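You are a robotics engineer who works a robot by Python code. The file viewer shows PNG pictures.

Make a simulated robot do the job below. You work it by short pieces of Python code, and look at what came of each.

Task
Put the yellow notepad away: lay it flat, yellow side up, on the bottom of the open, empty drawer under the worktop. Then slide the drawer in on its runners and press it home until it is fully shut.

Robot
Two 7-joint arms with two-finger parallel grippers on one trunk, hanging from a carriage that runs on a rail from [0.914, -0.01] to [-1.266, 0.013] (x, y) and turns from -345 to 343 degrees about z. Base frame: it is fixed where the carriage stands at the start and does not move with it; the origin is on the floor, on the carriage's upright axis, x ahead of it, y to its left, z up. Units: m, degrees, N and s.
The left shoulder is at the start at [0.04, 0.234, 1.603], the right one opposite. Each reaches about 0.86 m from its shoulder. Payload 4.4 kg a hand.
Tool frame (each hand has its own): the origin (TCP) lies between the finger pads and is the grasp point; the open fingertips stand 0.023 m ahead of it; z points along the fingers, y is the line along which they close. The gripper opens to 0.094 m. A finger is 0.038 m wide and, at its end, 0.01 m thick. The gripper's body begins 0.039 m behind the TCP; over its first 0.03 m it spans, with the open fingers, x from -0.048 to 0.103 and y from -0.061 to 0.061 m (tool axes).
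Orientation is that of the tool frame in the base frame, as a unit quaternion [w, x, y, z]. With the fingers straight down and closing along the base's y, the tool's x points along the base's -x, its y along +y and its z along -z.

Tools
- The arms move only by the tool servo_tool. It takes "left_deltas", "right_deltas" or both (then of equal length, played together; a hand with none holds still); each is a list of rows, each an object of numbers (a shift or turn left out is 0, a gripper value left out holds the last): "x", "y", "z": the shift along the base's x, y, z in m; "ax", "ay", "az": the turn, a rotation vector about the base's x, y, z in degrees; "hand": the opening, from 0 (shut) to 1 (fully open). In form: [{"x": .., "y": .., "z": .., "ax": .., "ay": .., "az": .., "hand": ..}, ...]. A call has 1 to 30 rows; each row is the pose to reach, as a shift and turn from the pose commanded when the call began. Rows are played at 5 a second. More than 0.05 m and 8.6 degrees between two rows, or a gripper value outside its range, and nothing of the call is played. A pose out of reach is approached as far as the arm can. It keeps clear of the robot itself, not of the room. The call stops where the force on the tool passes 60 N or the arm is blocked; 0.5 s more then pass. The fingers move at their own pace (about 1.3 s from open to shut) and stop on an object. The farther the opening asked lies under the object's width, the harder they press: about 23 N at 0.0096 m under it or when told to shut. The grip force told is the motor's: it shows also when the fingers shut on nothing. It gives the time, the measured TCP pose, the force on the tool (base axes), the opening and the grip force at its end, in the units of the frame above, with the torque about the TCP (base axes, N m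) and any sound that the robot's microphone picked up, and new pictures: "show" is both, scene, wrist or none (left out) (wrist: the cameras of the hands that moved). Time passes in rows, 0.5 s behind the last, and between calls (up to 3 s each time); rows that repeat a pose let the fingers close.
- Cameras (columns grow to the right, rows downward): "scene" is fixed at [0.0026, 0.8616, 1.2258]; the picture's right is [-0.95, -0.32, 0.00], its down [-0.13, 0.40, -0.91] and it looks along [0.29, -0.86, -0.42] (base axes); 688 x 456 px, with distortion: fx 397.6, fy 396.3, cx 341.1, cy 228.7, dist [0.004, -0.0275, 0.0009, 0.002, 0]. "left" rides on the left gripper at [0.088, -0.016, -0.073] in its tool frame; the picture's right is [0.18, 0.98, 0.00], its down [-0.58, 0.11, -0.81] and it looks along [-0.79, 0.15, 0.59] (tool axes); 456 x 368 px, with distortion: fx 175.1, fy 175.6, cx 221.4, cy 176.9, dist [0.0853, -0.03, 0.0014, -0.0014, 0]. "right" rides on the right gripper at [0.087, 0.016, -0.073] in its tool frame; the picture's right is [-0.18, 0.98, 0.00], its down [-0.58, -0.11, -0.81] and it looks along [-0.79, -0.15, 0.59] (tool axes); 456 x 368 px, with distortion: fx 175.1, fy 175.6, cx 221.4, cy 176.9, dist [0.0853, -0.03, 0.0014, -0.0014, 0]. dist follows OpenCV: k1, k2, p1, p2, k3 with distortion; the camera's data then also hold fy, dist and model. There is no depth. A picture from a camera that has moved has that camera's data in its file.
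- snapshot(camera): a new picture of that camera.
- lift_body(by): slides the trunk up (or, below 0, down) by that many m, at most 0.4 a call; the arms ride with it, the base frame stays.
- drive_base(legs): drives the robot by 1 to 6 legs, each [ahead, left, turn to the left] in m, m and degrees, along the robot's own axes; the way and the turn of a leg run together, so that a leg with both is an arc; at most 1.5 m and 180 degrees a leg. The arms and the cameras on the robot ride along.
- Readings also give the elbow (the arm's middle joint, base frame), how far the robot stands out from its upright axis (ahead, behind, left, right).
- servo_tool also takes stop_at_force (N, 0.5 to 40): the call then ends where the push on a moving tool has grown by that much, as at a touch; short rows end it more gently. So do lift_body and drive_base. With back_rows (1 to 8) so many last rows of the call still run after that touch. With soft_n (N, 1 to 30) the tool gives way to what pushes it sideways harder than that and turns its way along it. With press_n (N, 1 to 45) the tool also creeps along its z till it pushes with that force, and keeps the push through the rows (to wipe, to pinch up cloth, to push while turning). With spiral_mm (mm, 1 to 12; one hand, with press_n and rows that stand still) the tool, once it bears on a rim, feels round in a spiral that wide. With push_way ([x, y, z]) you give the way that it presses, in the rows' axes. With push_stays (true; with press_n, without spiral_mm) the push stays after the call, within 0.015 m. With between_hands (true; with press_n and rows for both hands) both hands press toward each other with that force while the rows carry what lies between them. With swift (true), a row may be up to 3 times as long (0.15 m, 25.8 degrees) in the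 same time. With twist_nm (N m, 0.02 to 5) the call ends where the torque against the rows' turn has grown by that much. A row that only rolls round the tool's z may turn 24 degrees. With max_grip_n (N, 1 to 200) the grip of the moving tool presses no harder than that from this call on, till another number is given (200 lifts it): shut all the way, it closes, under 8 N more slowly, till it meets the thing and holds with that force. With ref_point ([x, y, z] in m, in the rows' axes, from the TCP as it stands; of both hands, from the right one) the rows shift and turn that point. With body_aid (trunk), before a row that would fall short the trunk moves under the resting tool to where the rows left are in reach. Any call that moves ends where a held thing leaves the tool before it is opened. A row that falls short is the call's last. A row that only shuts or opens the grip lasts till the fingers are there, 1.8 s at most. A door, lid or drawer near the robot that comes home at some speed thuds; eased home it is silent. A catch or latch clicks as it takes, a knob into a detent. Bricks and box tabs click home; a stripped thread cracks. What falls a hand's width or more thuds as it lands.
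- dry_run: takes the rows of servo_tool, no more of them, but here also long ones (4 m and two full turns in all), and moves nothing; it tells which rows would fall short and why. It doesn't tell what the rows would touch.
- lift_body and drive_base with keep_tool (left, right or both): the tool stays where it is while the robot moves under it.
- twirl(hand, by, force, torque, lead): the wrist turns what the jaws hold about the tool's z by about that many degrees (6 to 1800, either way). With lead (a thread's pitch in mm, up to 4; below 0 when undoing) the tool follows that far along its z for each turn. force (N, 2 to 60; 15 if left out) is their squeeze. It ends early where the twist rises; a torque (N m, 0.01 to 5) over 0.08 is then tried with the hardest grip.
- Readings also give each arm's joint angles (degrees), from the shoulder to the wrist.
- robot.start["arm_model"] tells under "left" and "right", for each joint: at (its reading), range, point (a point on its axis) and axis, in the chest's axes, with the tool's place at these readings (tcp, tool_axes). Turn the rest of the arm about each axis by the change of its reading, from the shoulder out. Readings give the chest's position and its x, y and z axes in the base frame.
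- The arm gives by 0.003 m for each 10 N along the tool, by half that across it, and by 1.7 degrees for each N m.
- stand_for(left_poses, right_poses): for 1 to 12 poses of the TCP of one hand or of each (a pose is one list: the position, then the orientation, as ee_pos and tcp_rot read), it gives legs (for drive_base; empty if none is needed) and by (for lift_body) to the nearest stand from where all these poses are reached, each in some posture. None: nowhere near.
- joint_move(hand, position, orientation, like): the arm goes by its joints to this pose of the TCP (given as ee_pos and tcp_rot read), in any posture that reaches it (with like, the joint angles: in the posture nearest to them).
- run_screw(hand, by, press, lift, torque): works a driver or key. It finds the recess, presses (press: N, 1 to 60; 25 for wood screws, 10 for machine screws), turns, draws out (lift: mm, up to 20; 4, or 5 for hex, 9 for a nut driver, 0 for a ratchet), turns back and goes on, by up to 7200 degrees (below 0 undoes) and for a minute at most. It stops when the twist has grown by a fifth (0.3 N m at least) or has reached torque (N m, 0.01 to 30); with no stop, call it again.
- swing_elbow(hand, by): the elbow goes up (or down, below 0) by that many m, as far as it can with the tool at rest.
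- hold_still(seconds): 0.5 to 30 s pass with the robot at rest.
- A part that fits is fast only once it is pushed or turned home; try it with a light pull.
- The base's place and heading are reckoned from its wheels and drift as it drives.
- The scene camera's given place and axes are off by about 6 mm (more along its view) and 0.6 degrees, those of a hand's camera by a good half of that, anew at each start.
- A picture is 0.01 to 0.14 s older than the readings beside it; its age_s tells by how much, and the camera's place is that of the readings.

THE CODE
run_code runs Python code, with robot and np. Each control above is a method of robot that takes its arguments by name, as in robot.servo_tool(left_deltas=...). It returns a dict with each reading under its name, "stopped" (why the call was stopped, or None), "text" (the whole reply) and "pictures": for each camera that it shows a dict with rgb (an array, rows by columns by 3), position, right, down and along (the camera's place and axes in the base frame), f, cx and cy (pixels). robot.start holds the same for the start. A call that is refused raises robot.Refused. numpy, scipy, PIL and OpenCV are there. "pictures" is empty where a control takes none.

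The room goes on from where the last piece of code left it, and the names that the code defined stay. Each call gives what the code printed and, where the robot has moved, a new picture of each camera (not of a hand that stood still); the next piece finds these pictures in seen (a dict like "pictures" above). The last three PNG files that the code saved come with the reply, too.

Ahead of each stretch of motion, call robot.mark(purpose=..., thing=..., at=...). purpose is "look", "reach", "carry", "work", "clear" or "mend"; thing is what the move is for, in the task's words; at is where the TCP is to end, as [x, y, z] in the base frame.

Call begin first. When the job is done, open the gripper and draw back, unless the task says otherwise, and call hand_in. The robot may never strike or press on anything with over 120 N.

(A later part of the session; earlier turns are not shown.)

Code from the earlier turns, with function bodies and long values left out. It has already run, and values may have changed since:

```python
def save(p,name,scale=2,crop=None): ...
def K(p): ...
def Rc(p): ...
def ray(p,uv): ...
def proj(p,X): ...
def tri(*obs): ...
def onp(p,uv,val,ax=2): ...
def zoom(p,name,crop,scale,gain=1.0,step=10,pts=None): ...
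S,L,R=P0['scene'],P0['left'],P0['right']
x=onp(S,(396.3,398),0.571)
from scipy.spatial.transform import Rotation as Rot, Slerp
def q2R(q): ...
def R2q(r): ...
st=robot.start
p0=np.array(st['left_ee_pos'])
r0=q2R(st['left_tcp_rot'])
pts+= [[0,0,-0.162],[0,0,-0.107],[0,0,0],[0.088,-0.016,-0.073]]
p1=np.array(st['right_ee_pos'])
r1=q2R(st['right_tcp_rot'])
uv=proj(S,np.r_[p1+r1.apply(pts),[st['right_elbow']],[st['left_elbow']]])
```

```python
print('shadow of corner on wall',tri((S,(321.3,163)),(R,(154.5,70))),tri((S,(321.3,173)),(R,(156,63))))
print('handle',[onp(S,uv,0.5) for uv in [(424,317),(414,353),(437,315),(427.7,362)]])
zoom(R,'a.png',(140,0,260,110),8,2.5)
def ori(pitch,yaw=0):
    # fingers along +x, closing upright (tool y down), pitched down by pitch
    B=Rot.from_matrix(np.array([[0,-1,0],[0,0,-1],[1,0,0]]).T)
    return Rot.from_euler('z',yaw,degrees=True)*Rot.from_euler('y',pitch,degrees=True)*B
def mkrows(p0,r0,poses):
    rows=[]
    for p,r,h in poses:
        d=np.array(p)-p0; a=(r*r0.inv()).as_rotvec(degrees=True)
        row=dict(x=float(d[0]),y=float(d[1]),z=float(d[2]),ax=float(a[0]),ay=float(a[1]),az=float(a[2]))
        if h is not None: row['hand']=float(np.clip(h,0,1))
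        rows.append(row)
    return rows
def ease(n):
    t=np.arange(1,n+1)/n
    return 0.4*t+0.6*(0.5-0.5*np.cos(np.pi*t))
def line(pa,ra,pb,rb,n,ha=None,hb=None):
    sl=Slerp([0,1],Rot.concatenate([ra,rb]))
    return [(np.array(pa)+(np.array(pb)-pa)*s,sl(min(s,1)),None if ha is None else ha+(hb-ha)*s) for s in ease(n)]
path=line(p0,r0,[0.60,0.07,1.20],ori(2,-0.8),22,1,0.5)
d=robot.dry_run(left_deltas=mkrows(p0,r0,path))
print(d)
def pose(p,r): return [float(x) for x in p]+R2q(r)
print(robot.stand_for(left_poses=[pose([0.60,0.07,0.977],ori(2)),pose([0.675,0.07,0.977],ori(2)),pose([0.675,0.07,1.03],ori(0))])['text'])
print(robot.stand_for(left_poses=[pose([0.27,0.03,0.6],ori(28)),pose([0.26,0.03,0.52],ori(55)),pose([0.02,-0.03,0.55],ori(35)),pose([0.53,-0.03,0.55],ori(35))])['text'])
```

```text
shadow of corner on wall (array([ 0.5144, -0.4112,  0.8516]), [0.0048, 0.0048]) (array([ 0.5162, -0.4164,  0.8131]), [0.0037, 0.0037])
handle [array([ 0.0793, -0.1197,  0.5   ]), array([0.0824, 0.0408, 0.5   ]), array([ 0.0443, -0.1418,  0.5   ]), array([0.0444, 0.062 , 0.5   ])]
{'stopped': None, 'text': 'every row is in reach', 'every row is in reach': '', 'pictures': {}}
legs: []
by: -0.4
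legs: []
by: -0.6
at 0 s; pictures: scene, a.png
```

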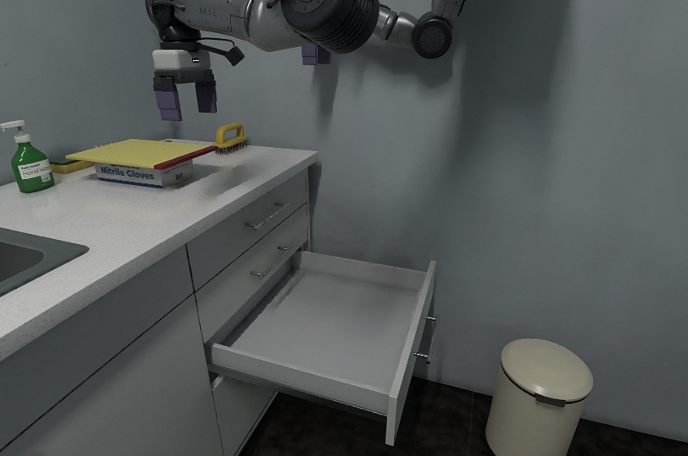

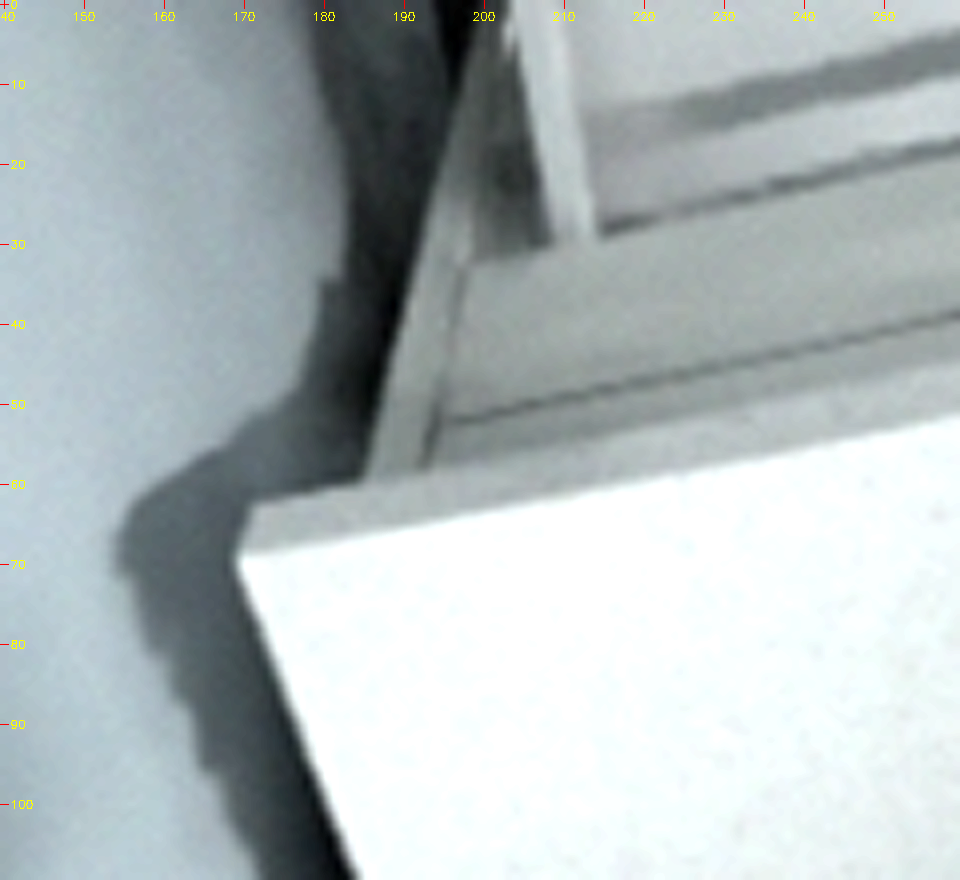

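```python
def rel(p,drv,low): return np.array(p)+[drv,0,low]
for drv,l1,l2 in [(0.10,0.22,0.53),(0.13,0.22,0.55)]:
    W=[([0.60,0.07,0.98],2,0,l1),([0.675,0.07,0.977],2,0,l1),([0.67,0.07,1.035],-2,0,l1),
       ([0.40,0.07,1.035],0,drv,l1),([0.30,0.07,1.04],6,drv,l1),([0.19,0.06,1.04],14,drv,l1),([0.20,0.05,1.0],26,drv,l1),([0.21,0.04,0.98],30,drv,l1),
       ([0.27,0.03,0.60],27,drv,l2),([0.29,0.03,0.52],55,drv,l2),([0.25,0.03,0.52],55,drv,l2),([0.2,0.02,0.66],50,drv,l2),([0.0,-0.03,0.64],40,drv,l2),([0.0,-0.03,0.555],35,drv,l2),([0.25,-0.03,0.555],35,drv,l2),([0.54,-0.04,0.555],35,drv,l2)]
    path=[(rel(p,a,b),ori(t,-0.8),None) for p,t,a,b in W]
    print(drv,robot.dry_run(left_deltas=mkrows(p0,r0,path))['text'])
    print([round(float(np.linalg.norm(p-r.apply([0,0,.162])-[0.04,0.234,1.603])),3) for p,r,h in path])
```

```text
0.1 left hand would fall short: row 2, 3, 14 (row 2: joint 7 at its end (1 is at the shoulder); short by 0.075 m and 1.0 degrees; another posture of the arm reaches the last pose; with body_aid the robot looks for a place from which the rows are in reach)
[0.585, 0.641, 0.609, 0.486, 0.415, 0.361, 0.379, 0.397, 0.485, 0.533, 0.515, 0.391, 0.425, 0.505, 0.53, 0.688]
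0.13 left hand would fall short: row 2, 3 (row 2: joint 7 at its end (1 is at the shoulder); short by 0.075 m and 1.0 degrees; another posture of the arm reaches the last pose; with body_aid the robot looks for a place from which the rows are in reach)
[0.585, 0.641, 0.609, 0.505, 0.43, 0.37, 0.389, 0.408, 0.481, 0.533, 0.512, 0.39, 0.407, 0.484, 0.525, 0.697]
at 0 s; pictures: scene
```

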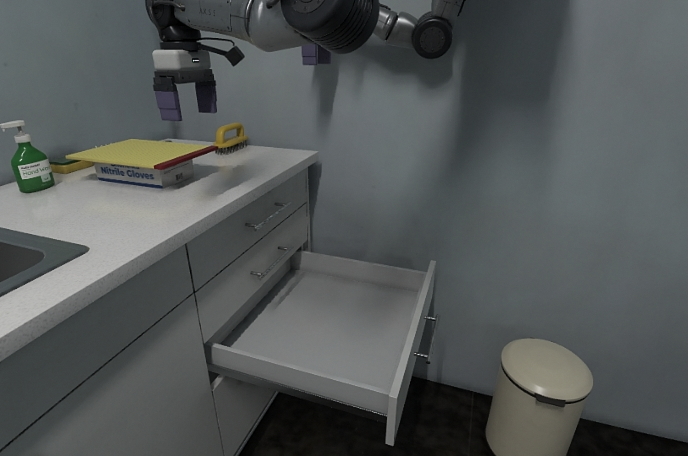

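```python
from scipy.optimize import least_squares
M=robot.start['arm_model']['left']
def fk(q):
    Rm=np.eye(3);t=np.zeros(3);pts=[]
    for i in range(7):
        a=np.array(M['axis'][i]);a/=np.linalg.norm(a);c=np.array(M['point'][i])
        pts.append(Rm@c+t)
        Ri=Rot.from_rotvec(a*np.radians(q[i]-M['at'][i])).as_matrix()
        t=Rm@(c-Ri@c)+t;Rm=Rm@Ri
    return Rm@np.array(M['tcp'])+t,Rot.from_matrix(Rm@np.array(M['tool_axes']).T),pts
chest0=np.array([-0.0017,0,1.604])
lo,hi=np.array(M['range']).T
def ik(p,r,q0):
    def f(q):
        a,b,_=fk(q); return np.r_[(a+chest0-p)*1000,(b*r.inv()).as_rotvec(degrees=True)*5,(q-q0)*0.03*np.array([2,2,2,2,1,1,1])]
    s=least_squares(f,np.clip(q0,lo+.01,hi-.01),bounds=(lo,hi));return s.x
def ori2(pitch,yaw=0): return ori(pitch,yaw)*Rot.from_euler('z',180,degrees=True)
drv,l1,l2=0.12,0.22,0.55
W=[([0.60,0.07,0.98],2,0,l1),([0.675,0.07,0.977],2,0,l1),([0.67,0.07,1.035],-2,0,l1),
       ([0.40,0.07,1.035],0,drv,l1),([0.30,0.07,1.04],6,drv,l1),([0.19,0.06,1.04],14,drv,l1),([0.20,0.05,1.0],26,drv,l1),([0.21,0.04,0.98],30,drv,l1),
       ([0.27,0.03,0.60],27,drv,l2),([0.29,0.03,0.52],55,drv,l2),([0.25,0.03,0.52],55,drv,l2),([0.2,0.02,0.66],50,drv,l2),([0.0,-0.03,0.64],40,drv,l2),([0.0,-0.03,0.555],35,drv,l2),([0.25,-0.03,0.555],35,drv,l2),([0.54,-0.04,0.555],35,drv,l2)]
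for o in (ori,ori2):
    path=[(rel(p,a,b),o(t,-0.8),None) for p,t,a,b in W]
    print(robot.dry_run(left_deltas=mkrows(p0,r0,path))['text'])
    q=np.array(M['at']);pa,ra=p0,r0
    for p,r,h in path:
        for pp,rr,_ in line(pa,ra,p,r,12): q=ik(pp,rr,q)
        pa,ra=p,r
        print(q.round(0),(fk(q)[2][3]).round(2))
```

```text
left hand would fall short: row 2, 3 (row 2: joint 7 at its end (1 is at the shoulder); short by 0.075 m and 1.0 degrees; another posture of the arm reaches the last pose; with body_aid the robot looks for a place from which the rows are in reach)
[  8. -22.   3.  77.  -6.   3.  73.] [ 0.12  0.09 -0.34]
[ 22. -21.   9.  58.  -4.   9.  71.] [ 0.2   0.1  -0.31]
[ 20. -22.   6.  70.  -5.   4.  72.] [ 0.19  0.1  -0.32]
[ -6. -23.  -5. 100. -18.  -4.  85.] [ 0.03  0.09 -0.35]
[-23. -23. -11. 116. -19. -11.  83.] [-0.07  0.08 -0.33]
[-43. -23. -19. 127. -27. -13.  87.] [-0.17  0.08 -0.27]
[-38. -23. -19. 124. -32. -26.  93.] [-0.15  0.08 -0.29]
[-35. -23. -19. 120. -35. -30.  96.] [-0.13  0.08 -0.3 ]
[-24. -23. -14. 105. -39. -23. 104.] [-0.07  0.08 -0.32]
[-11. -22.  -9.  93. -29. -50.  99.] [ 0.    0.09 -0.34]
[-18. -23. -11.  98. -30. -49.  99.] [-0.04  0.09 -0.34]
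[-29. -23. -26. 124. -36. -62.  97.] [-0.1   0.08 -0.31]
[-61. -13. -40. 120. -82. -33. 142.] [-0.26  0.13 -0.19]
[ -52.  -10.  -35.  103. -101.  -31.  171.] [-0.23  0.15 -0.24]
[-20. -19. -24.  94. -56. -34. 129.] [-0.05  0.1  -0.34]
[ 35. -21. -13.  31. -59. -27. 152.] [ 0.26  0.1  -0.27]
every row is in reach
[ 20.  10. -46.  77. -71. -40.   5.] [ 0.19  0.28 -0.34]
[ 30.   4. -45.  58. -78. -35.  16.] [ 0.25  0.24 -0.31]
[ 29.   7. -44.  70. -71. -37.   6.] [ 0.24  0.26 -0.31]
[ 12.  15. -48. 100. -65. -48.  -8.] [ 0.14  0.31 -0.35]
[  2.  20. -52. 116. -62. -57. -17.] [ 0.07  0.34 -0.36]
[ -9.  21. -59. 127. -64. -67. -23.] [ 0.    0.35 -0.36]
[ -7.  19. -57. 124. -51. -70. -27.] [ 0.01  0.33 -0.36]
[ -5.  17. -57. 120. -46. -71. -28.] [ 0.02  0.32 -0.37]
[  0.  14. -55. 105. -48. -61. -21.] [ 0.06  0.3  -0.37]
[  7.  10. -51.  93. -16. -68. -34.] [ 0.11  0.28 -0.37]
[  3.  12. -53.  98. -19. -69. -32.] [ 0.08  0.29 -0.37]
[ -0.  12. -56. 124. -26. -90. -39.] [ 0.06  0.29 -0.37]
[-20.  13. -78. 120. -65. -86. -20.] [-0.08  0.29 -0.35]
[-18.  13. -77. 103. -70. -78.  -4.] [-0.07  0.29 -0.36]
[  4.   8. -62.  94. -44. -66. -17.] [ 0.08  0.26 -0.37]
[ 41. -12. -51.  31. -33. -35. -13.] [ 0.29  0.13 -0.26]
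at 0 s; pictures: scene
```

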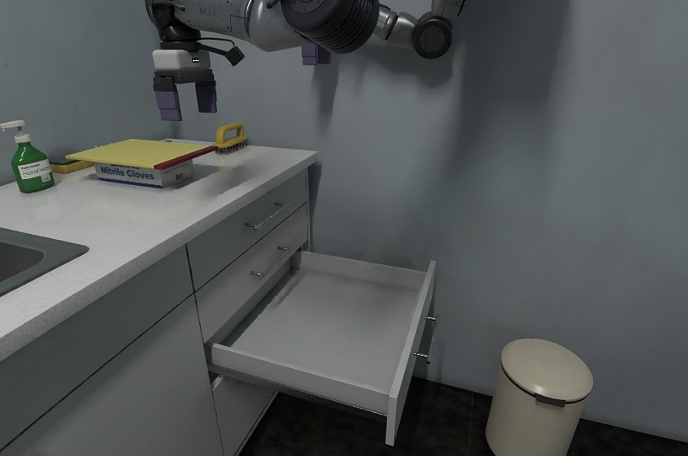

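```python
YAW=-0.7
def show(r):
    for k in ['stopped','time_s','left_ee_pos','left_force','left_torque','left_grip_width','left_gripper_force','left_joint angles','left_elbow','right_ee_pos','right_elbow','right_force','chest position','robot x, y, heading']:
        print(k,r.get(k))
    print('tool axes',q2R(r['left_tcp_rot']).as_matrix().T.round(3).tolist())
    for k in r:
        if k not in robot.start: print('EXTRA',k,r[k])
cur=dict(p=p0.copy(),r=r0)
def go(path,**kw):
    global last
    rows=mkrows(cur['p'],cur['r'],path)
    last=robot.servo_tool(left_deltas=rows,**kw)
    if last['stopped'] is None:
        cur['p']=np.array(path[-1][0],float);cur['r']=path[-1][1]
    else:
        cur['p']=np.array(last['left_ee_pos']);cur['r']=q2R(last['left_tcp_rot'])
    return last
robot.mark(purpose='reach',thing='yellow notepad',at=[0.595,0.07,0.985])
r=go(line(p0,r0,[0.595,0.07,1.20],ori2(2,YAW),22,1,0.55))
show(r)
if r['stopped'] is None and np.linalg.norm(np.array(r['left_ee_pos'])-cur['p'])<0.005:
    last=robot.lift_body(by=-0.215); cur['p']=cur['p']+[0,0,-0.215]; show(last)
```

```text
stopped None
time_s 5.0
left_ee_pos [0.5962, 0.0685, 1.1998]
left_force [-0.2, -0.2, -0.3]
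left_torque [0.04, 0.01, -0.01]
left_grip_width 0.0509
left_gripper_force 0.0
left_joint angles [33.2, 18.1, -71.2, 78.2, -58.2, -56.8, 14.6]
left_elbow [0.2476, 0.3209, 1.3049]
right_ee_pos [0.4557, -0.2482, 1.2052]
right_elbow [0.1582, -0.3194, 1.2559]
right_force [0.9, 0.2, 0.2]
chest position [-0.0017, 0.0, 1.6044]
robot x, y, heading [0.0016, -0.0009, -0.1]
tool axes [[0.014, 1.0, 0.002], [0.036, -0.002, 0.999], [0.999, -0.014, -0.036]]
EXTRA left joints allow a turn about the tool's z of [230.0, -170.0]
stopped None
time_s 8.2
left_ee_pos [0.5959, 0.0688, 0.9845]
left_force [-0.8, 0.1, 0.4]
left_torque [0.05, 0.01, -0.02]
left_grip_width 0.0509
left_gripper_force 0.1
left_joint angles [33.4, 18.1, -71.3, 78.2, -58.0, -56.9, 14.6]
left_elbow [0.2477, 0.3221, 1.0901]
right_ee_pos [0.4559, -0.2485, 0.9889]
right_elbow [0.1531, -0.3204, 1.0412]
right_force [-0.1, 0.1, -0.7]
chest position [-0.0001, -0.0001, 1.3882]
robot x, y, heading [0.0016, -0.0009, -0.1]
tool axes [[0.012, 1.0, -0.0], [0.036, -0.0, 0.999], [0.999, -0.012, -0.036]]
at 8 s; pictures: scene, right, left
```

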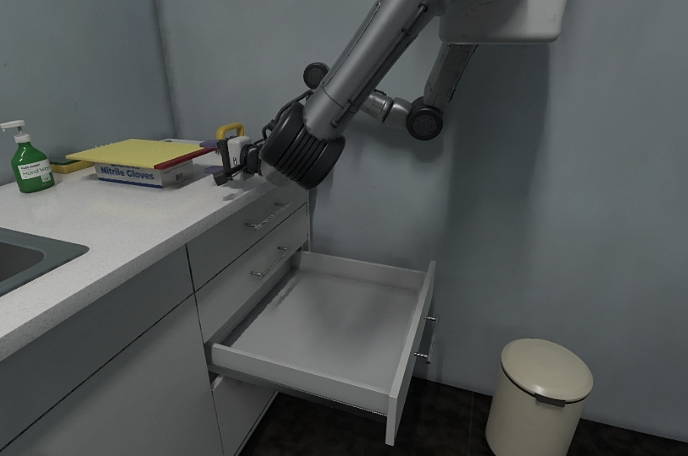

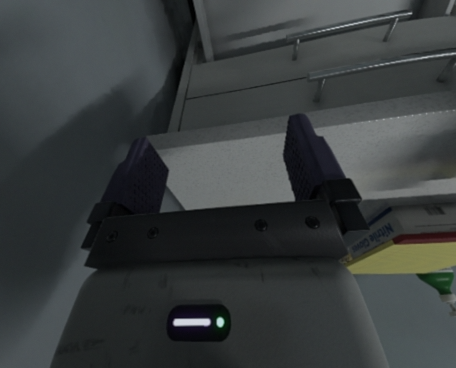

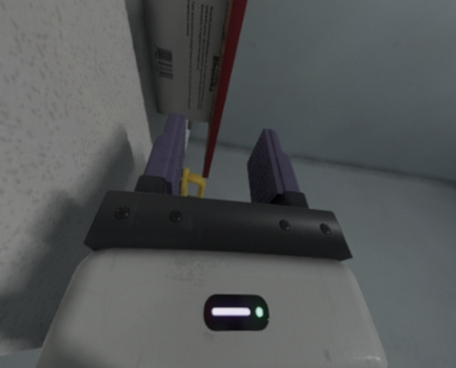

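```python
S1,L1,R1=seen['scene'],seen['left'],seen['right']
print(L1['position'],R1['position'])
zoom(L1,'a.png',(130,0,290,200),6,1.8)
zoom(R1,'b.png',(330,180,456,290),9,2.0)
zoom(R1,'c.png',(160,0,456,170),4,2.0)
```

```text
[0.5247 0.1579 0.9707] [ 0.3681 -0.2313  1.0608]
at 8 s; pictures: a.png, b.png, c.png
```

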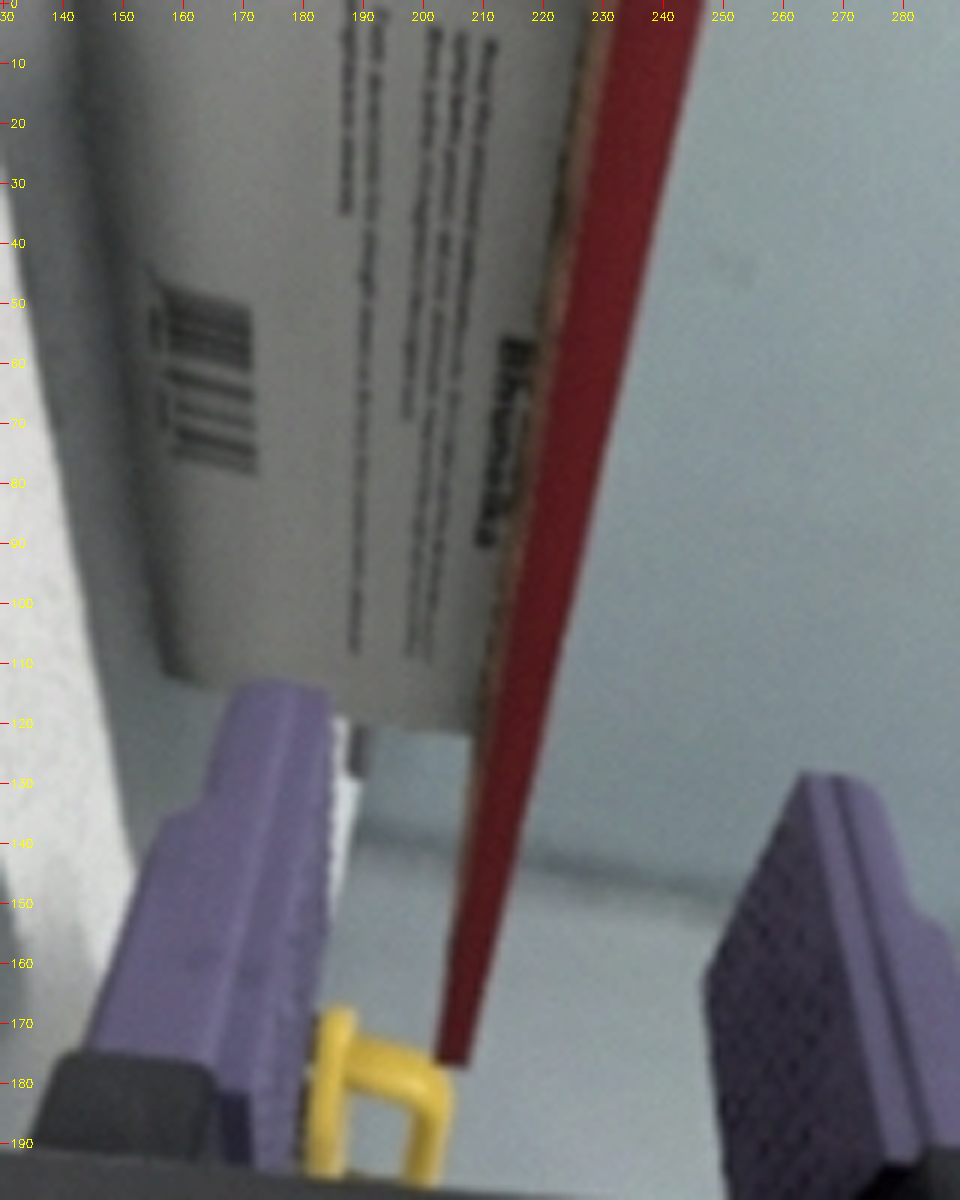

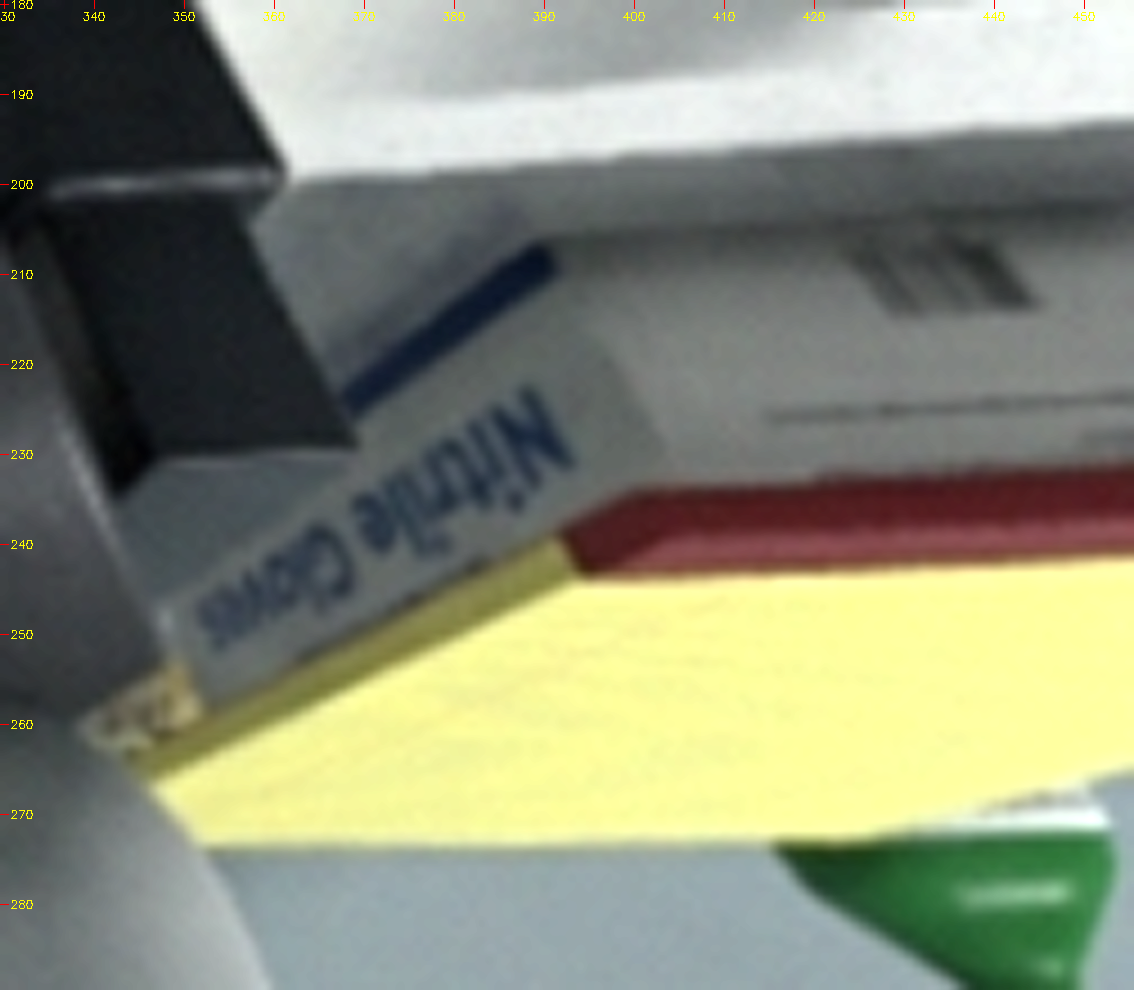

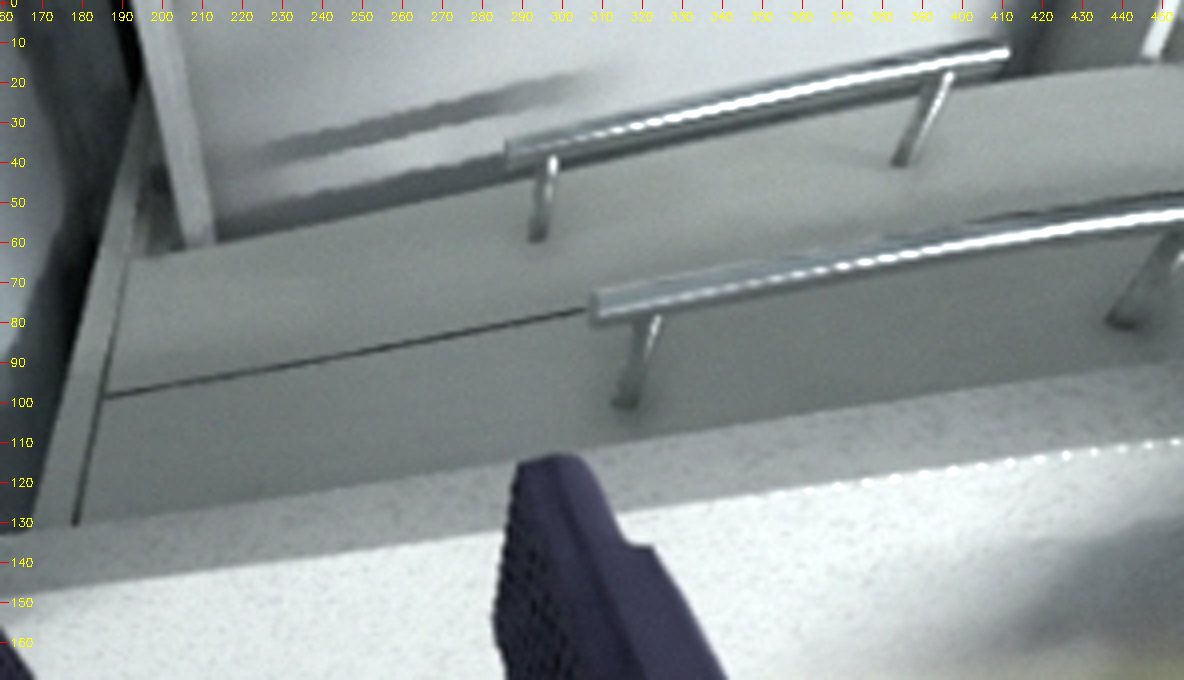

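```python
print('pad front top -y',tri((S,(217.2,145.9)),(L,(33,124.5)),(R,(339.7,132.5)),(L1,(207.5,177.3)),(R1,(402,239))))
print('pad front top -y, L only',tri((L,(33,124.5)),(L1,(207.5,177.3))))
print('pad front bot -y',tri((L,(35.5,121.2)),(L1,(202.3,176.6)),(R1,(399.3,234))))
print('box front bottom -y',tri((L1,(157.5,112.5)),(R1,(390,206.3)),(S,(193.5,177))),tri((L1,(157.5,112.5)),(R1,(390,206.3))))
print('box edge top',onp(L1,(208,122),0.705,0))
for uv in [(246.8,0),(232.7,0),(229,80),(218.7,80),(220,120),(212.2,120)]:
    print(uv,onp(L1,uv,0.659,0))
print('box bottom edge',[onp(L1,uv,0.908) for uv in [(157.5,112.5),(150.5,60),(143,0)]])
pc=np.array(last['left_ee_pos']);rc=q2R(last['left_tcp_rot'])
print('finger tips expected',proj(L1,pc+rc.apply([[0.019,-0.0255,0.023],[0.019,0.0255,0.023],[-0.019,0.0255,0.023],[0.019,-0.0355,0.023],[0.019,0.0355,0.023]])).round(1))
print('front2 lower corner',tri((S,(306,240.5)),(R,(198.3,32.5)),(R1,(191.8,64.3))))
print('front1/2 corner',tri((S,(305.7,202)),(R,(194.5,52.5)),(R1,(185.3,98.7))))
print('h2 posts',tri((S,(278,247.3)),(R,(275,24)),(R1,(294,59))),tri((S,(250.6,272.2)),(R,(341,7.5)),(R1,(384.5,40.5))))
print('side wall tops',[onp(R1,uv,0.545) for uv in [(213,60),(203,0),(205,60),(193.5,0),(445,14),(450,14)]])
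```

```text
pad front top -y (array([ 0.6595, -0.0349,  0.9804]), [0.0024, 0.0027, 0.0024, 0.0028, 0.0021])
pad front top -y, L only (array([ 0.6563, -0.0292,  0.9818]), [0.0013, 0.0013])
pad front bot -y (array([ 0.6603, -0.0347,  0.9732]), [0.003, 0.0025, 0.0015])
box front bottom -y (array([0.715 , 0.0116, 0.9076]), [0.0028, 0.0008, 0.0035]) (array([0.7157, 0.0115, 0.9092]), [0.001, 0.001])
box edge top [0.705  0.0202 0.9729]
(246.8, 0) [0.659  0.1356 0.9837]
(232.7, 0) [0.659  0.1342 0.9763]
(229, 80) [0.659  0.0945 0.9832]
(218.7, 80) [0.659  0.093  0.9758]
(220, 120) [0.659  0.0597 0.9827]
(212.2, 120) [0.659  0.0582 0.9758]
box bottom edge [array([0.7229, 0.0063, 0.908 ]), array([0.7239, 0.0656, 0.908 ]), array([0.7257, 0.1081, 0.908 ])]
finger tips expected [[186.2 116.5]
 [264.3 128.9]
 [246.9 165.3]
 [169.4 113.6]
 [278.5 131. ]]
front2 lower corner (array([ 0.5456, -0.3384,  0.5737]), [0.0016, 0.0019, 0.0004])
front1/2 corner (array([ 0.5431, -0.3373,  0.7271]), [0.0012, 0.0004, 0.0016])
h2 posts (array([ 0.5449, -0.1175,  0.655 ]), [0.0014, 0.001, 0.0019]) (array([0.5464, 0.0428, 0.6551]), [0.0002, 0.0019, 0.002])
side wall tops [array([ 0.5568, -0.2882,  0.545 ]), array([ 0.4498, -0.2843,  0.545 ]), array([ 0.5532, -0.3084,  0.545 ]), array([ 0.4463, -0.3035,  0.545 ]), array([0.5617, 0.2275, 0.545 ]), array([0.5624, 0.2398, 0.545 ])]
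at 8 s; pictures: none, as the robot has not moved
```

```python
G=np.array([0.681,0.072,0.979])
robot.mark(purpose='reach',thing='yellow notepad',at=G.tolist())
r=go(line(cur['p'],cur['r'],G,ori2(0.5,YAW),8,0.55,0.35),stop_at_force=8)
show(r)
if r['stopped'] is None:
    r=go([(G,cur['r'],0.0)],show='wrist'); show(r)
    zoom(r['pictures']['left'],'a.png',(130,0,310,220),5,1.8)
```

```text
stopped None
time_s 12.2
left_ee_pos [0.682, 0.0722, 0.9777]
left_force [0.7, -0.4, 0.6]
left_torque [-0.03, 0.01, -0.02]
left_grip_width 0.0329
left_gripper_force 0.0
left_joint angles [41.0, 9.8, -70.4, 55.2, -63.9, -47.5, 27.3]
left_elbow [0.2917, 0.2696, 1.1125]
right_ee_pos [0.4556, -0.2483, 0.9886]
right_elbow [0.1531, -0.3204, 1.0412]
right_force [-0.1, 0.4, 0.0]
chest position [-0.0002, -0.0, 1.3881]
robot x, y, heading [0.0016, -0.0009, -0.1]
tool axes [[0.013, 1.0, -0.001], [0.009, 0.001, 1.0], [1.0, -0.013, -0.009]]
EXTRA left joints allow a turn about the tool's z of [230.0, -150.0]
stopped None
time_s 13.2
left_ee_pos [0.6821, 0.0716, 0.9803]
left_force [-0.9, 0.1, 3.7]
left_torque [0.01, -0.22, -0.05]
left_grip_width 0.0078
left_gripper_force 23.0
left_joint angles [41.0, 9.8, -70.5, 55.2, -64.5, -47.8, 27.6]
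left_elbow [0.2917, 0.2696, 1.1125]
right_ee_pos [0.456, -0.2484, 0.9887]
right_elbow [0.1531, -0.3204, 1.0412]
right_force [0.4, -0.2, 0.1]
chest position [-0.0, -0.0001, 1.3882]
robot x, y, heading [0.0016, -0.0009, -0.1]
tool axes [[0.012, 1.0, 0.002], [0.002, -0.002, 1.0], [1.0, -0.012, -0.002]]
EXTRA left_mean force [-0.43, -0.05, 1.01]
EXTRA right_mean force [-0.03, -0.34, -0.17]
EXTRA left joints allow a turn about the tool's z of [230.0, -150.0]
at 13 s; pictures: scene, left, a.png
```

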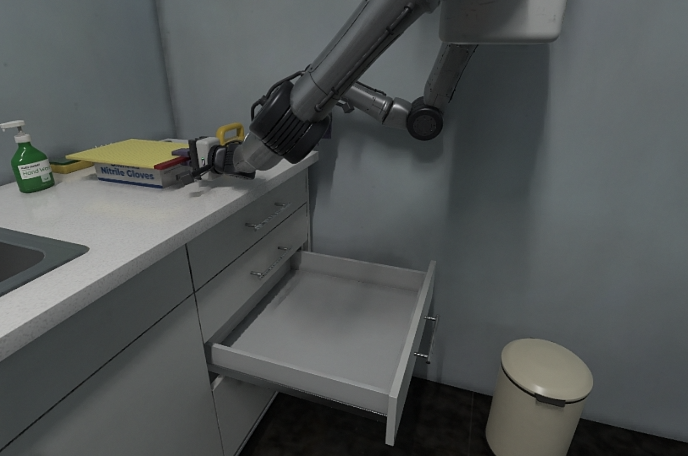

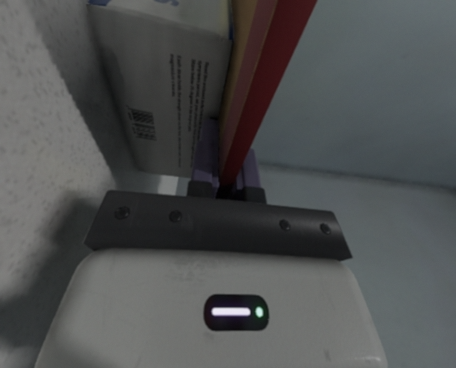

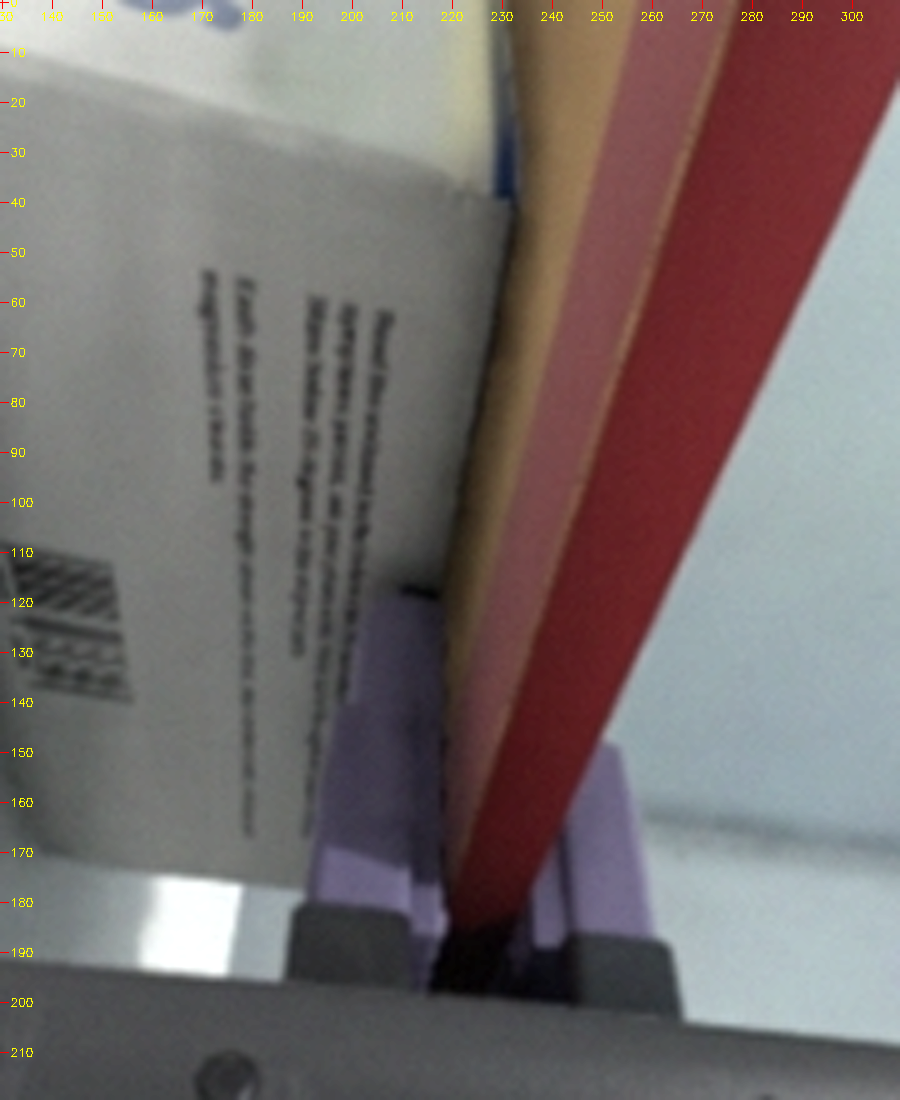

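```python
Lg=seen['left']
robot.mark(purpose='carry',thing='yellow notepad',at=[0.66,0.072,1.04])
path=[]
sl=Slerp([0,1],Rot.concatenate([cur['r'],ori2(-1,YAW)]))
for s in ease(7): path.append((G+np.array([-0.021*s**3,0,0.061*s]),sl(min(s,1)),None))
r=go(path,show='both'); show(r)
zoom(r['pictures']['scene'],'a.png',(40,80,280,210),5,1.3)
```

```text
stopped None
time_s 15.1
left_ee_pos [0.6614, 0.0718, 1.0392]
left_force [-0.7, 0.4, -3.0]
left_torque [-0.01, 0.48, -0.02]
left_grip_width 0.0078
left_gripper_force 23.3
left_joint angles [40.6, 16.1, -68.6, 73.2, -54.2, -52.2, 12.7]
left_elbow [0.2865, 0.3096, 1.1185]
right_ee_pos [0.4554, -0.2485, 0.9886]
right_elbow [0.1531, -0.3204, 1.0412]
right_force [0.3, -0.2, -0.5]
chest position [-0.0003, -0.0001, 1.3881]
robot x, y, heading [0.0016, -0.0009, -0.1]
tool axes [[0.01, 1.0, -0.002], [-0.004, 0.002, 1.0], [1.0, -0.01, 0.004]]
EXTRA left joints allow a turn about the tool's z of [230.0, -180.0]
at 15 s; pictures: scene, left, a.png
```

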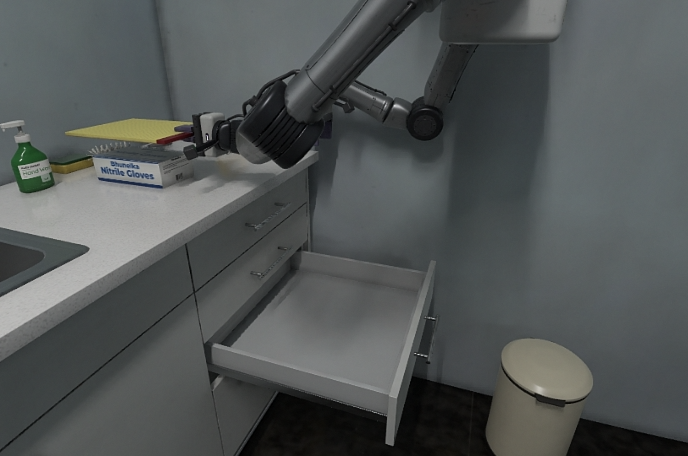

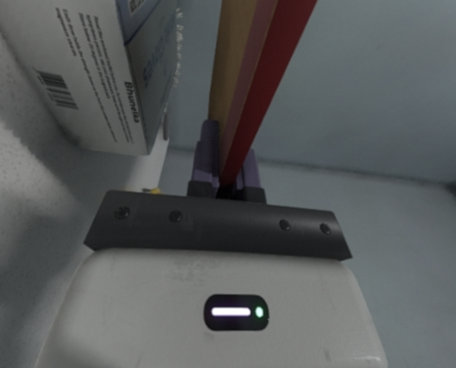

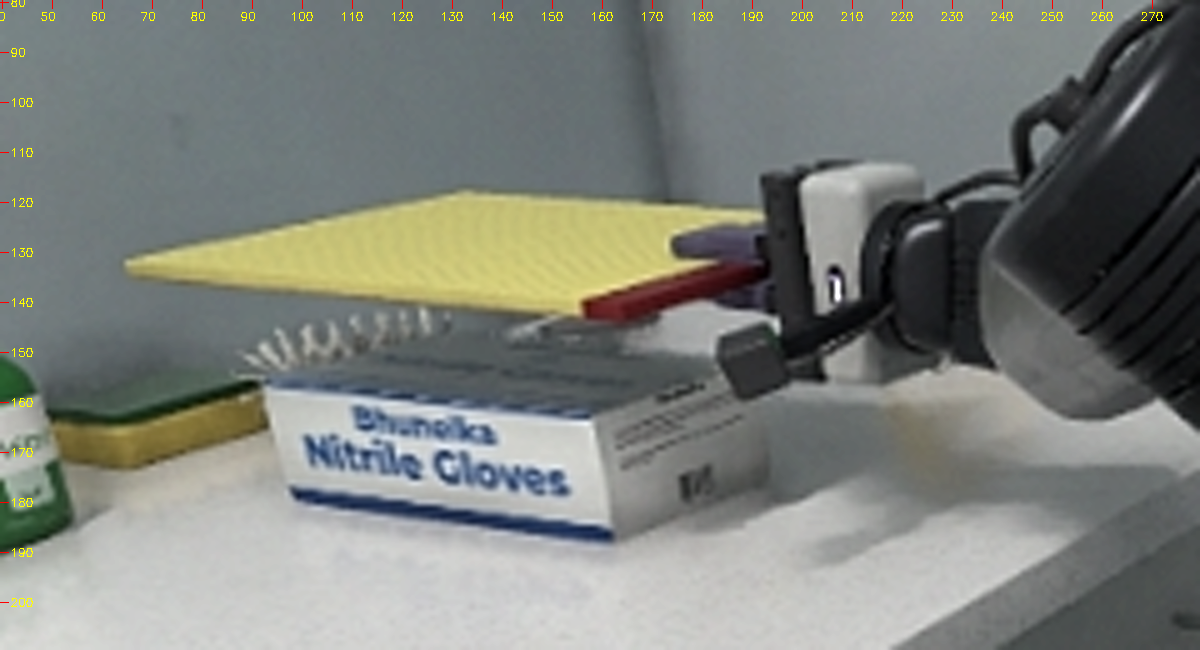

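```python
robot.mark(purpose='carry',thing='yellow notepad',at=[0.54,0.072,1.04])
b=last
last=robot.drive_base(legs=[[-0.12,0,0]]); show(last)
dp=np.array(last['left_ee_pos'])-np.array(b['left_ee_pos']); cur['p']=cur['p']+dp
print(dp)
def spline(keys,n):
    from scipy.interpolate import PchipInterpolator
    k=np.array(keys,float)
    d=np.r_[0,np.cumsum(np.linalg.norm(np.diff(k[:,:4]*[1,1,1,0.003],axis=0),axis=1))]
    return PchipInterpolator(d/d[-1],k)(np.minimum(ease(n),1))
ks=spline([[*cur['p'],-1],[0.40,0.06,1.04,0],[0.27,0.035,1.04,8],[0.20,0.015,1.02,19],[0.195,0.01,0.98,25]],22)
path=[(k[:3],ori2(k[3],YAW),None) for k in ks]
for p,rr,_ in path: print(p.round(3),(p+rr.apply([0,0,0.277])).round(3))
print(robot.dry_run(left_deltas=mkrows(cur['p'],cur['r'],path))['text'])
```

```text
stopped None
time_s 16.8
left_ee_pos [0.5397, 0.0757, 1.04]
left_force [0.6, 0.4, -3.8]
left_torque [-0.01, 0.47, 0.0]
left_grip_width 0.0078
left_gripper_force 23.6
left_joint angles [40.5, 16.0, -68.7, 73.0, -55.4, -52.3, 13.6]
left_elbow [0.1636, 0.3144, 1.1131]
right_ee_pos [0.3353, -0.246, 0.9895]
right_elbow [0.0378, -0.3166, 1.0411]
right_force [0.0, -0.2, -1.0]
chest position [-0.1216, -0.0004, 1.3883]
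robot x, y, heading [-0.1211, 0.0047, 0.1]
tool axes [[0.007, 1.0, -0.001], [-0.017, 0.001, 1.0], [1.0, -0.007, 0.017]]
[-0.1217  0.0039  0.0008]
[0.53  0.075 1.041] [0.807 0.072 1.046]
[0.519 0.074 1.041] [0.796 0.071 1.045]
[0.505 0.073 1.041] [0.782 0.07  1.045]
[0.49  0.071 1.04 ] [0.767 0.068 1.045]
[0.472 0.07  1.04 ] [0.749 0.066 1.044]
[0.453 0.067 1.04 ] [0.73  0.064 1.043]
[0.432 0.065 1.04 ] [0.709 0.061 1.042]
[0.411 0.062 1.04 ] [0.687 0.058 1.041]
[0.388 0.058 1.04 ] [0.665 0.055 1.039]
[0.364 0.054 1.04 ] [0.641 0.051 1.035]
[0.34 0.05 1.04] [0.616 0.046 1.028]
[0.316 0.045 1.04 ] [0.592 0.042 1.02 ]
[0.293 0.04  1.04 ] [0.569 0.037 1.011]
[0.272 0.035 1.04 ] [0.546 0.032 1.002]
[0.249 0.03  1.038] [0.522 0.027 0.989]
[0.227 0.024 1.034] [0.497 0.021 0.971]
[0.21  0.019 1.028] [0.476 0.016 0.952]
[0.201 0.016 1.022] [0.464 0.012 0.934]
[0.198 0.013 1.013] [0.457 0.01  0.916]
[0.196 0.012 1.001] [0.452 0.009 0.896]
[0.195 0.011 0.99 ] [0.449 0.008 0.878]
[0.195 0.01  0.98 ] [0.446 0.007 0.863]
every row is in reach
at 17 s; pictures: scene, right, left
```

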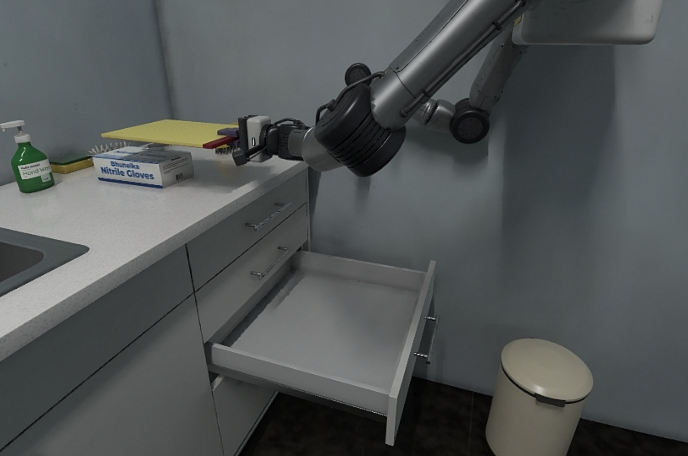

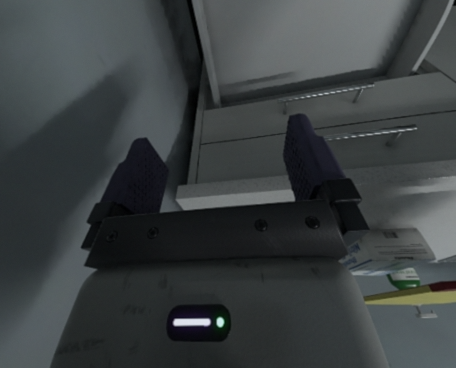

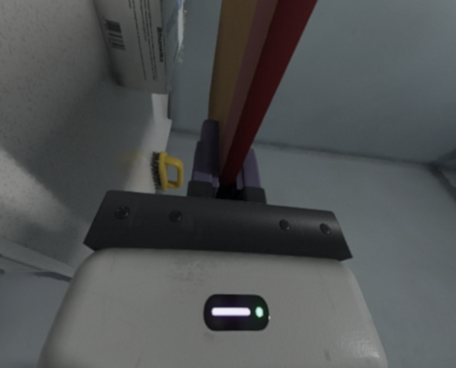

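```python
ks=spline([[*cur['p'],-1],[0.40,0.06,1.04,0],[0.27,0.035,1.04,8],[0.21,0.015,1.025,18],[0.205,0.01,0.99,24]],18)
path=[(k[:3],ori2(k[3],YAW),None) for k in ks]
robot.mark(purpose='carry',thing='yellow notepad',at=[0.205,0.01,0.65])
r=go(path); show(r)
if r['stopped'] is None and np.linalg.norm(np.array(r['left_ee_pos'])-cur['p'])<0.006 and r['left_grip_width']>0.005:
    last=robot.lift_body(by=-0.34); show(last)
    cur['p']=cur['p']+[0,0,last['chest position'][2]-r['chest position'][2]]
```

```text
stopped None
time_s 21.6
left_ee_pos [0.2061, 0.0117, 0.9893]
left_force [-0.3, 0.5, -4.5]
left_torque [-0.01, 0.4, 0.01]
left_grip_width 0.0078
left_gripper_force 23.2
left_joint angles [11.8, 19.3, -78.2, 116.0, -49.3, -85.1, -12.2]
left_elbow [-0.0024, 0.332, 1.0321]
right_ee_pos [0.3351, -0.2457, 0.9896]
right_elbow [0.0346, -0.3168, 1.0379]
right_force [-0.2, 0.1, 0.2]
chest position [-0.1219, -0.0003, 1.3887]
robot x, y, heading [-0.1215, 0.0047, 0.1]
tool axes [[0.002, 1.0, 0.002], [0.403, -0.002, 0.915], [0.915, -0.002, -0.403]]
EXTRA left joints allow a turn about the tool's z of [230.0, -220.0]
stopped None
time_s 26.4
left_ee_pos [0.2068, 0.0115, 0.6494]
left_force [-0.6, 0.5, -3.9]
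left_torque [0.02, 0.42, -0.03]
left_grip_width 0.0078
left_gripper_force 22.9
left_joint angles [11.5, 19.2, -78.0, 115.9, -49.5, -84.9, -12.4]
left_elbow [-0.0045, 0.33, 0.6966]
right_ee_pos [0.3341, -0.2441, 0.6503]
right_elbow [0.0353, -0.3151, 0.7011]
right_force [-0.2, 0.1, 0.1]
chest position [-0.1223, 0.0024, 1.0483]
robot x, y, heading [-0.1215, 0.0047, 0.1]
tool axes [[0.002, 1.0, 0.002], [0.403, -0.002, 0.915], [0.915, -0.002, -0.403]]
at 26 s; pictures: scene, right, left
```

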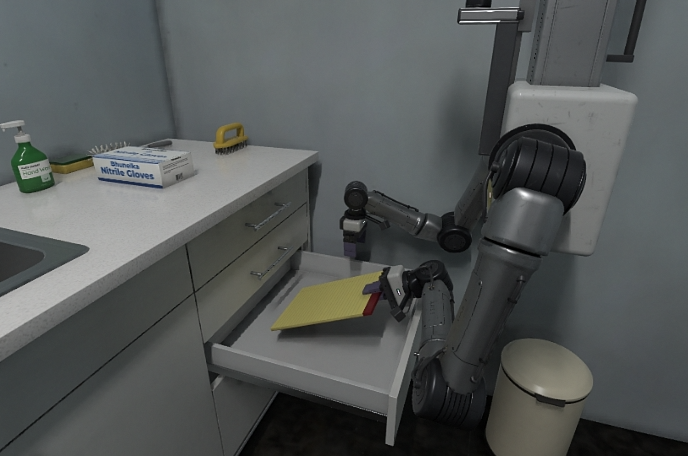

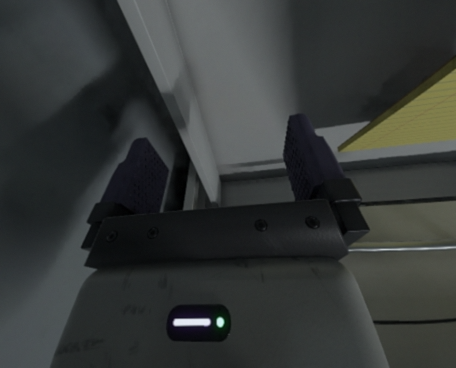

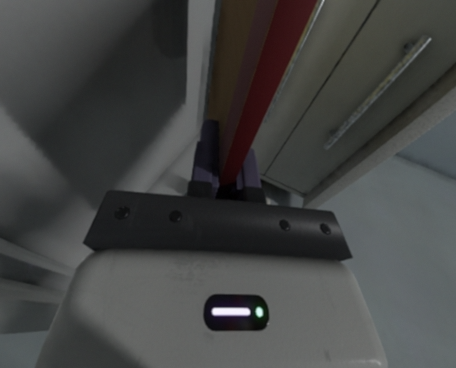

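```python
S3,L3,R3=seen['scene'],seen['left'],seen['right']
pc=np.array(last['left_ee_pos']);rc=q2R(last['left_tcp_rot'])
padc=pc+rc.apply([[0.105,0.004,0.275],[-0.105,0.004,0.275],[0.105,0.004,-0.022],[-0.105,0.004,-0.022]])
print(padc)
zoom(S3,'a.png',(200,230,480,440),5,1.7,pts=proj(S3,padc))
zoom(R3,'b.png',(150,80,400,230),5,2.0,pts=proj(R3,padc))
zoom(L3,'c.png',(0,0,456,368),3,2.0,step=20)
```

```text
[[ 0.46029685  0.11606504  0.5422949 ]
 [ 0.45979903 -0.09393412  0.54197031]
 [ 0.18853163  0.1165241   0.66209663]
 [ 0.18803381 -0.09347506  0.66177205]]
at 26 s; pictures: a.png, b.png, c.png
```

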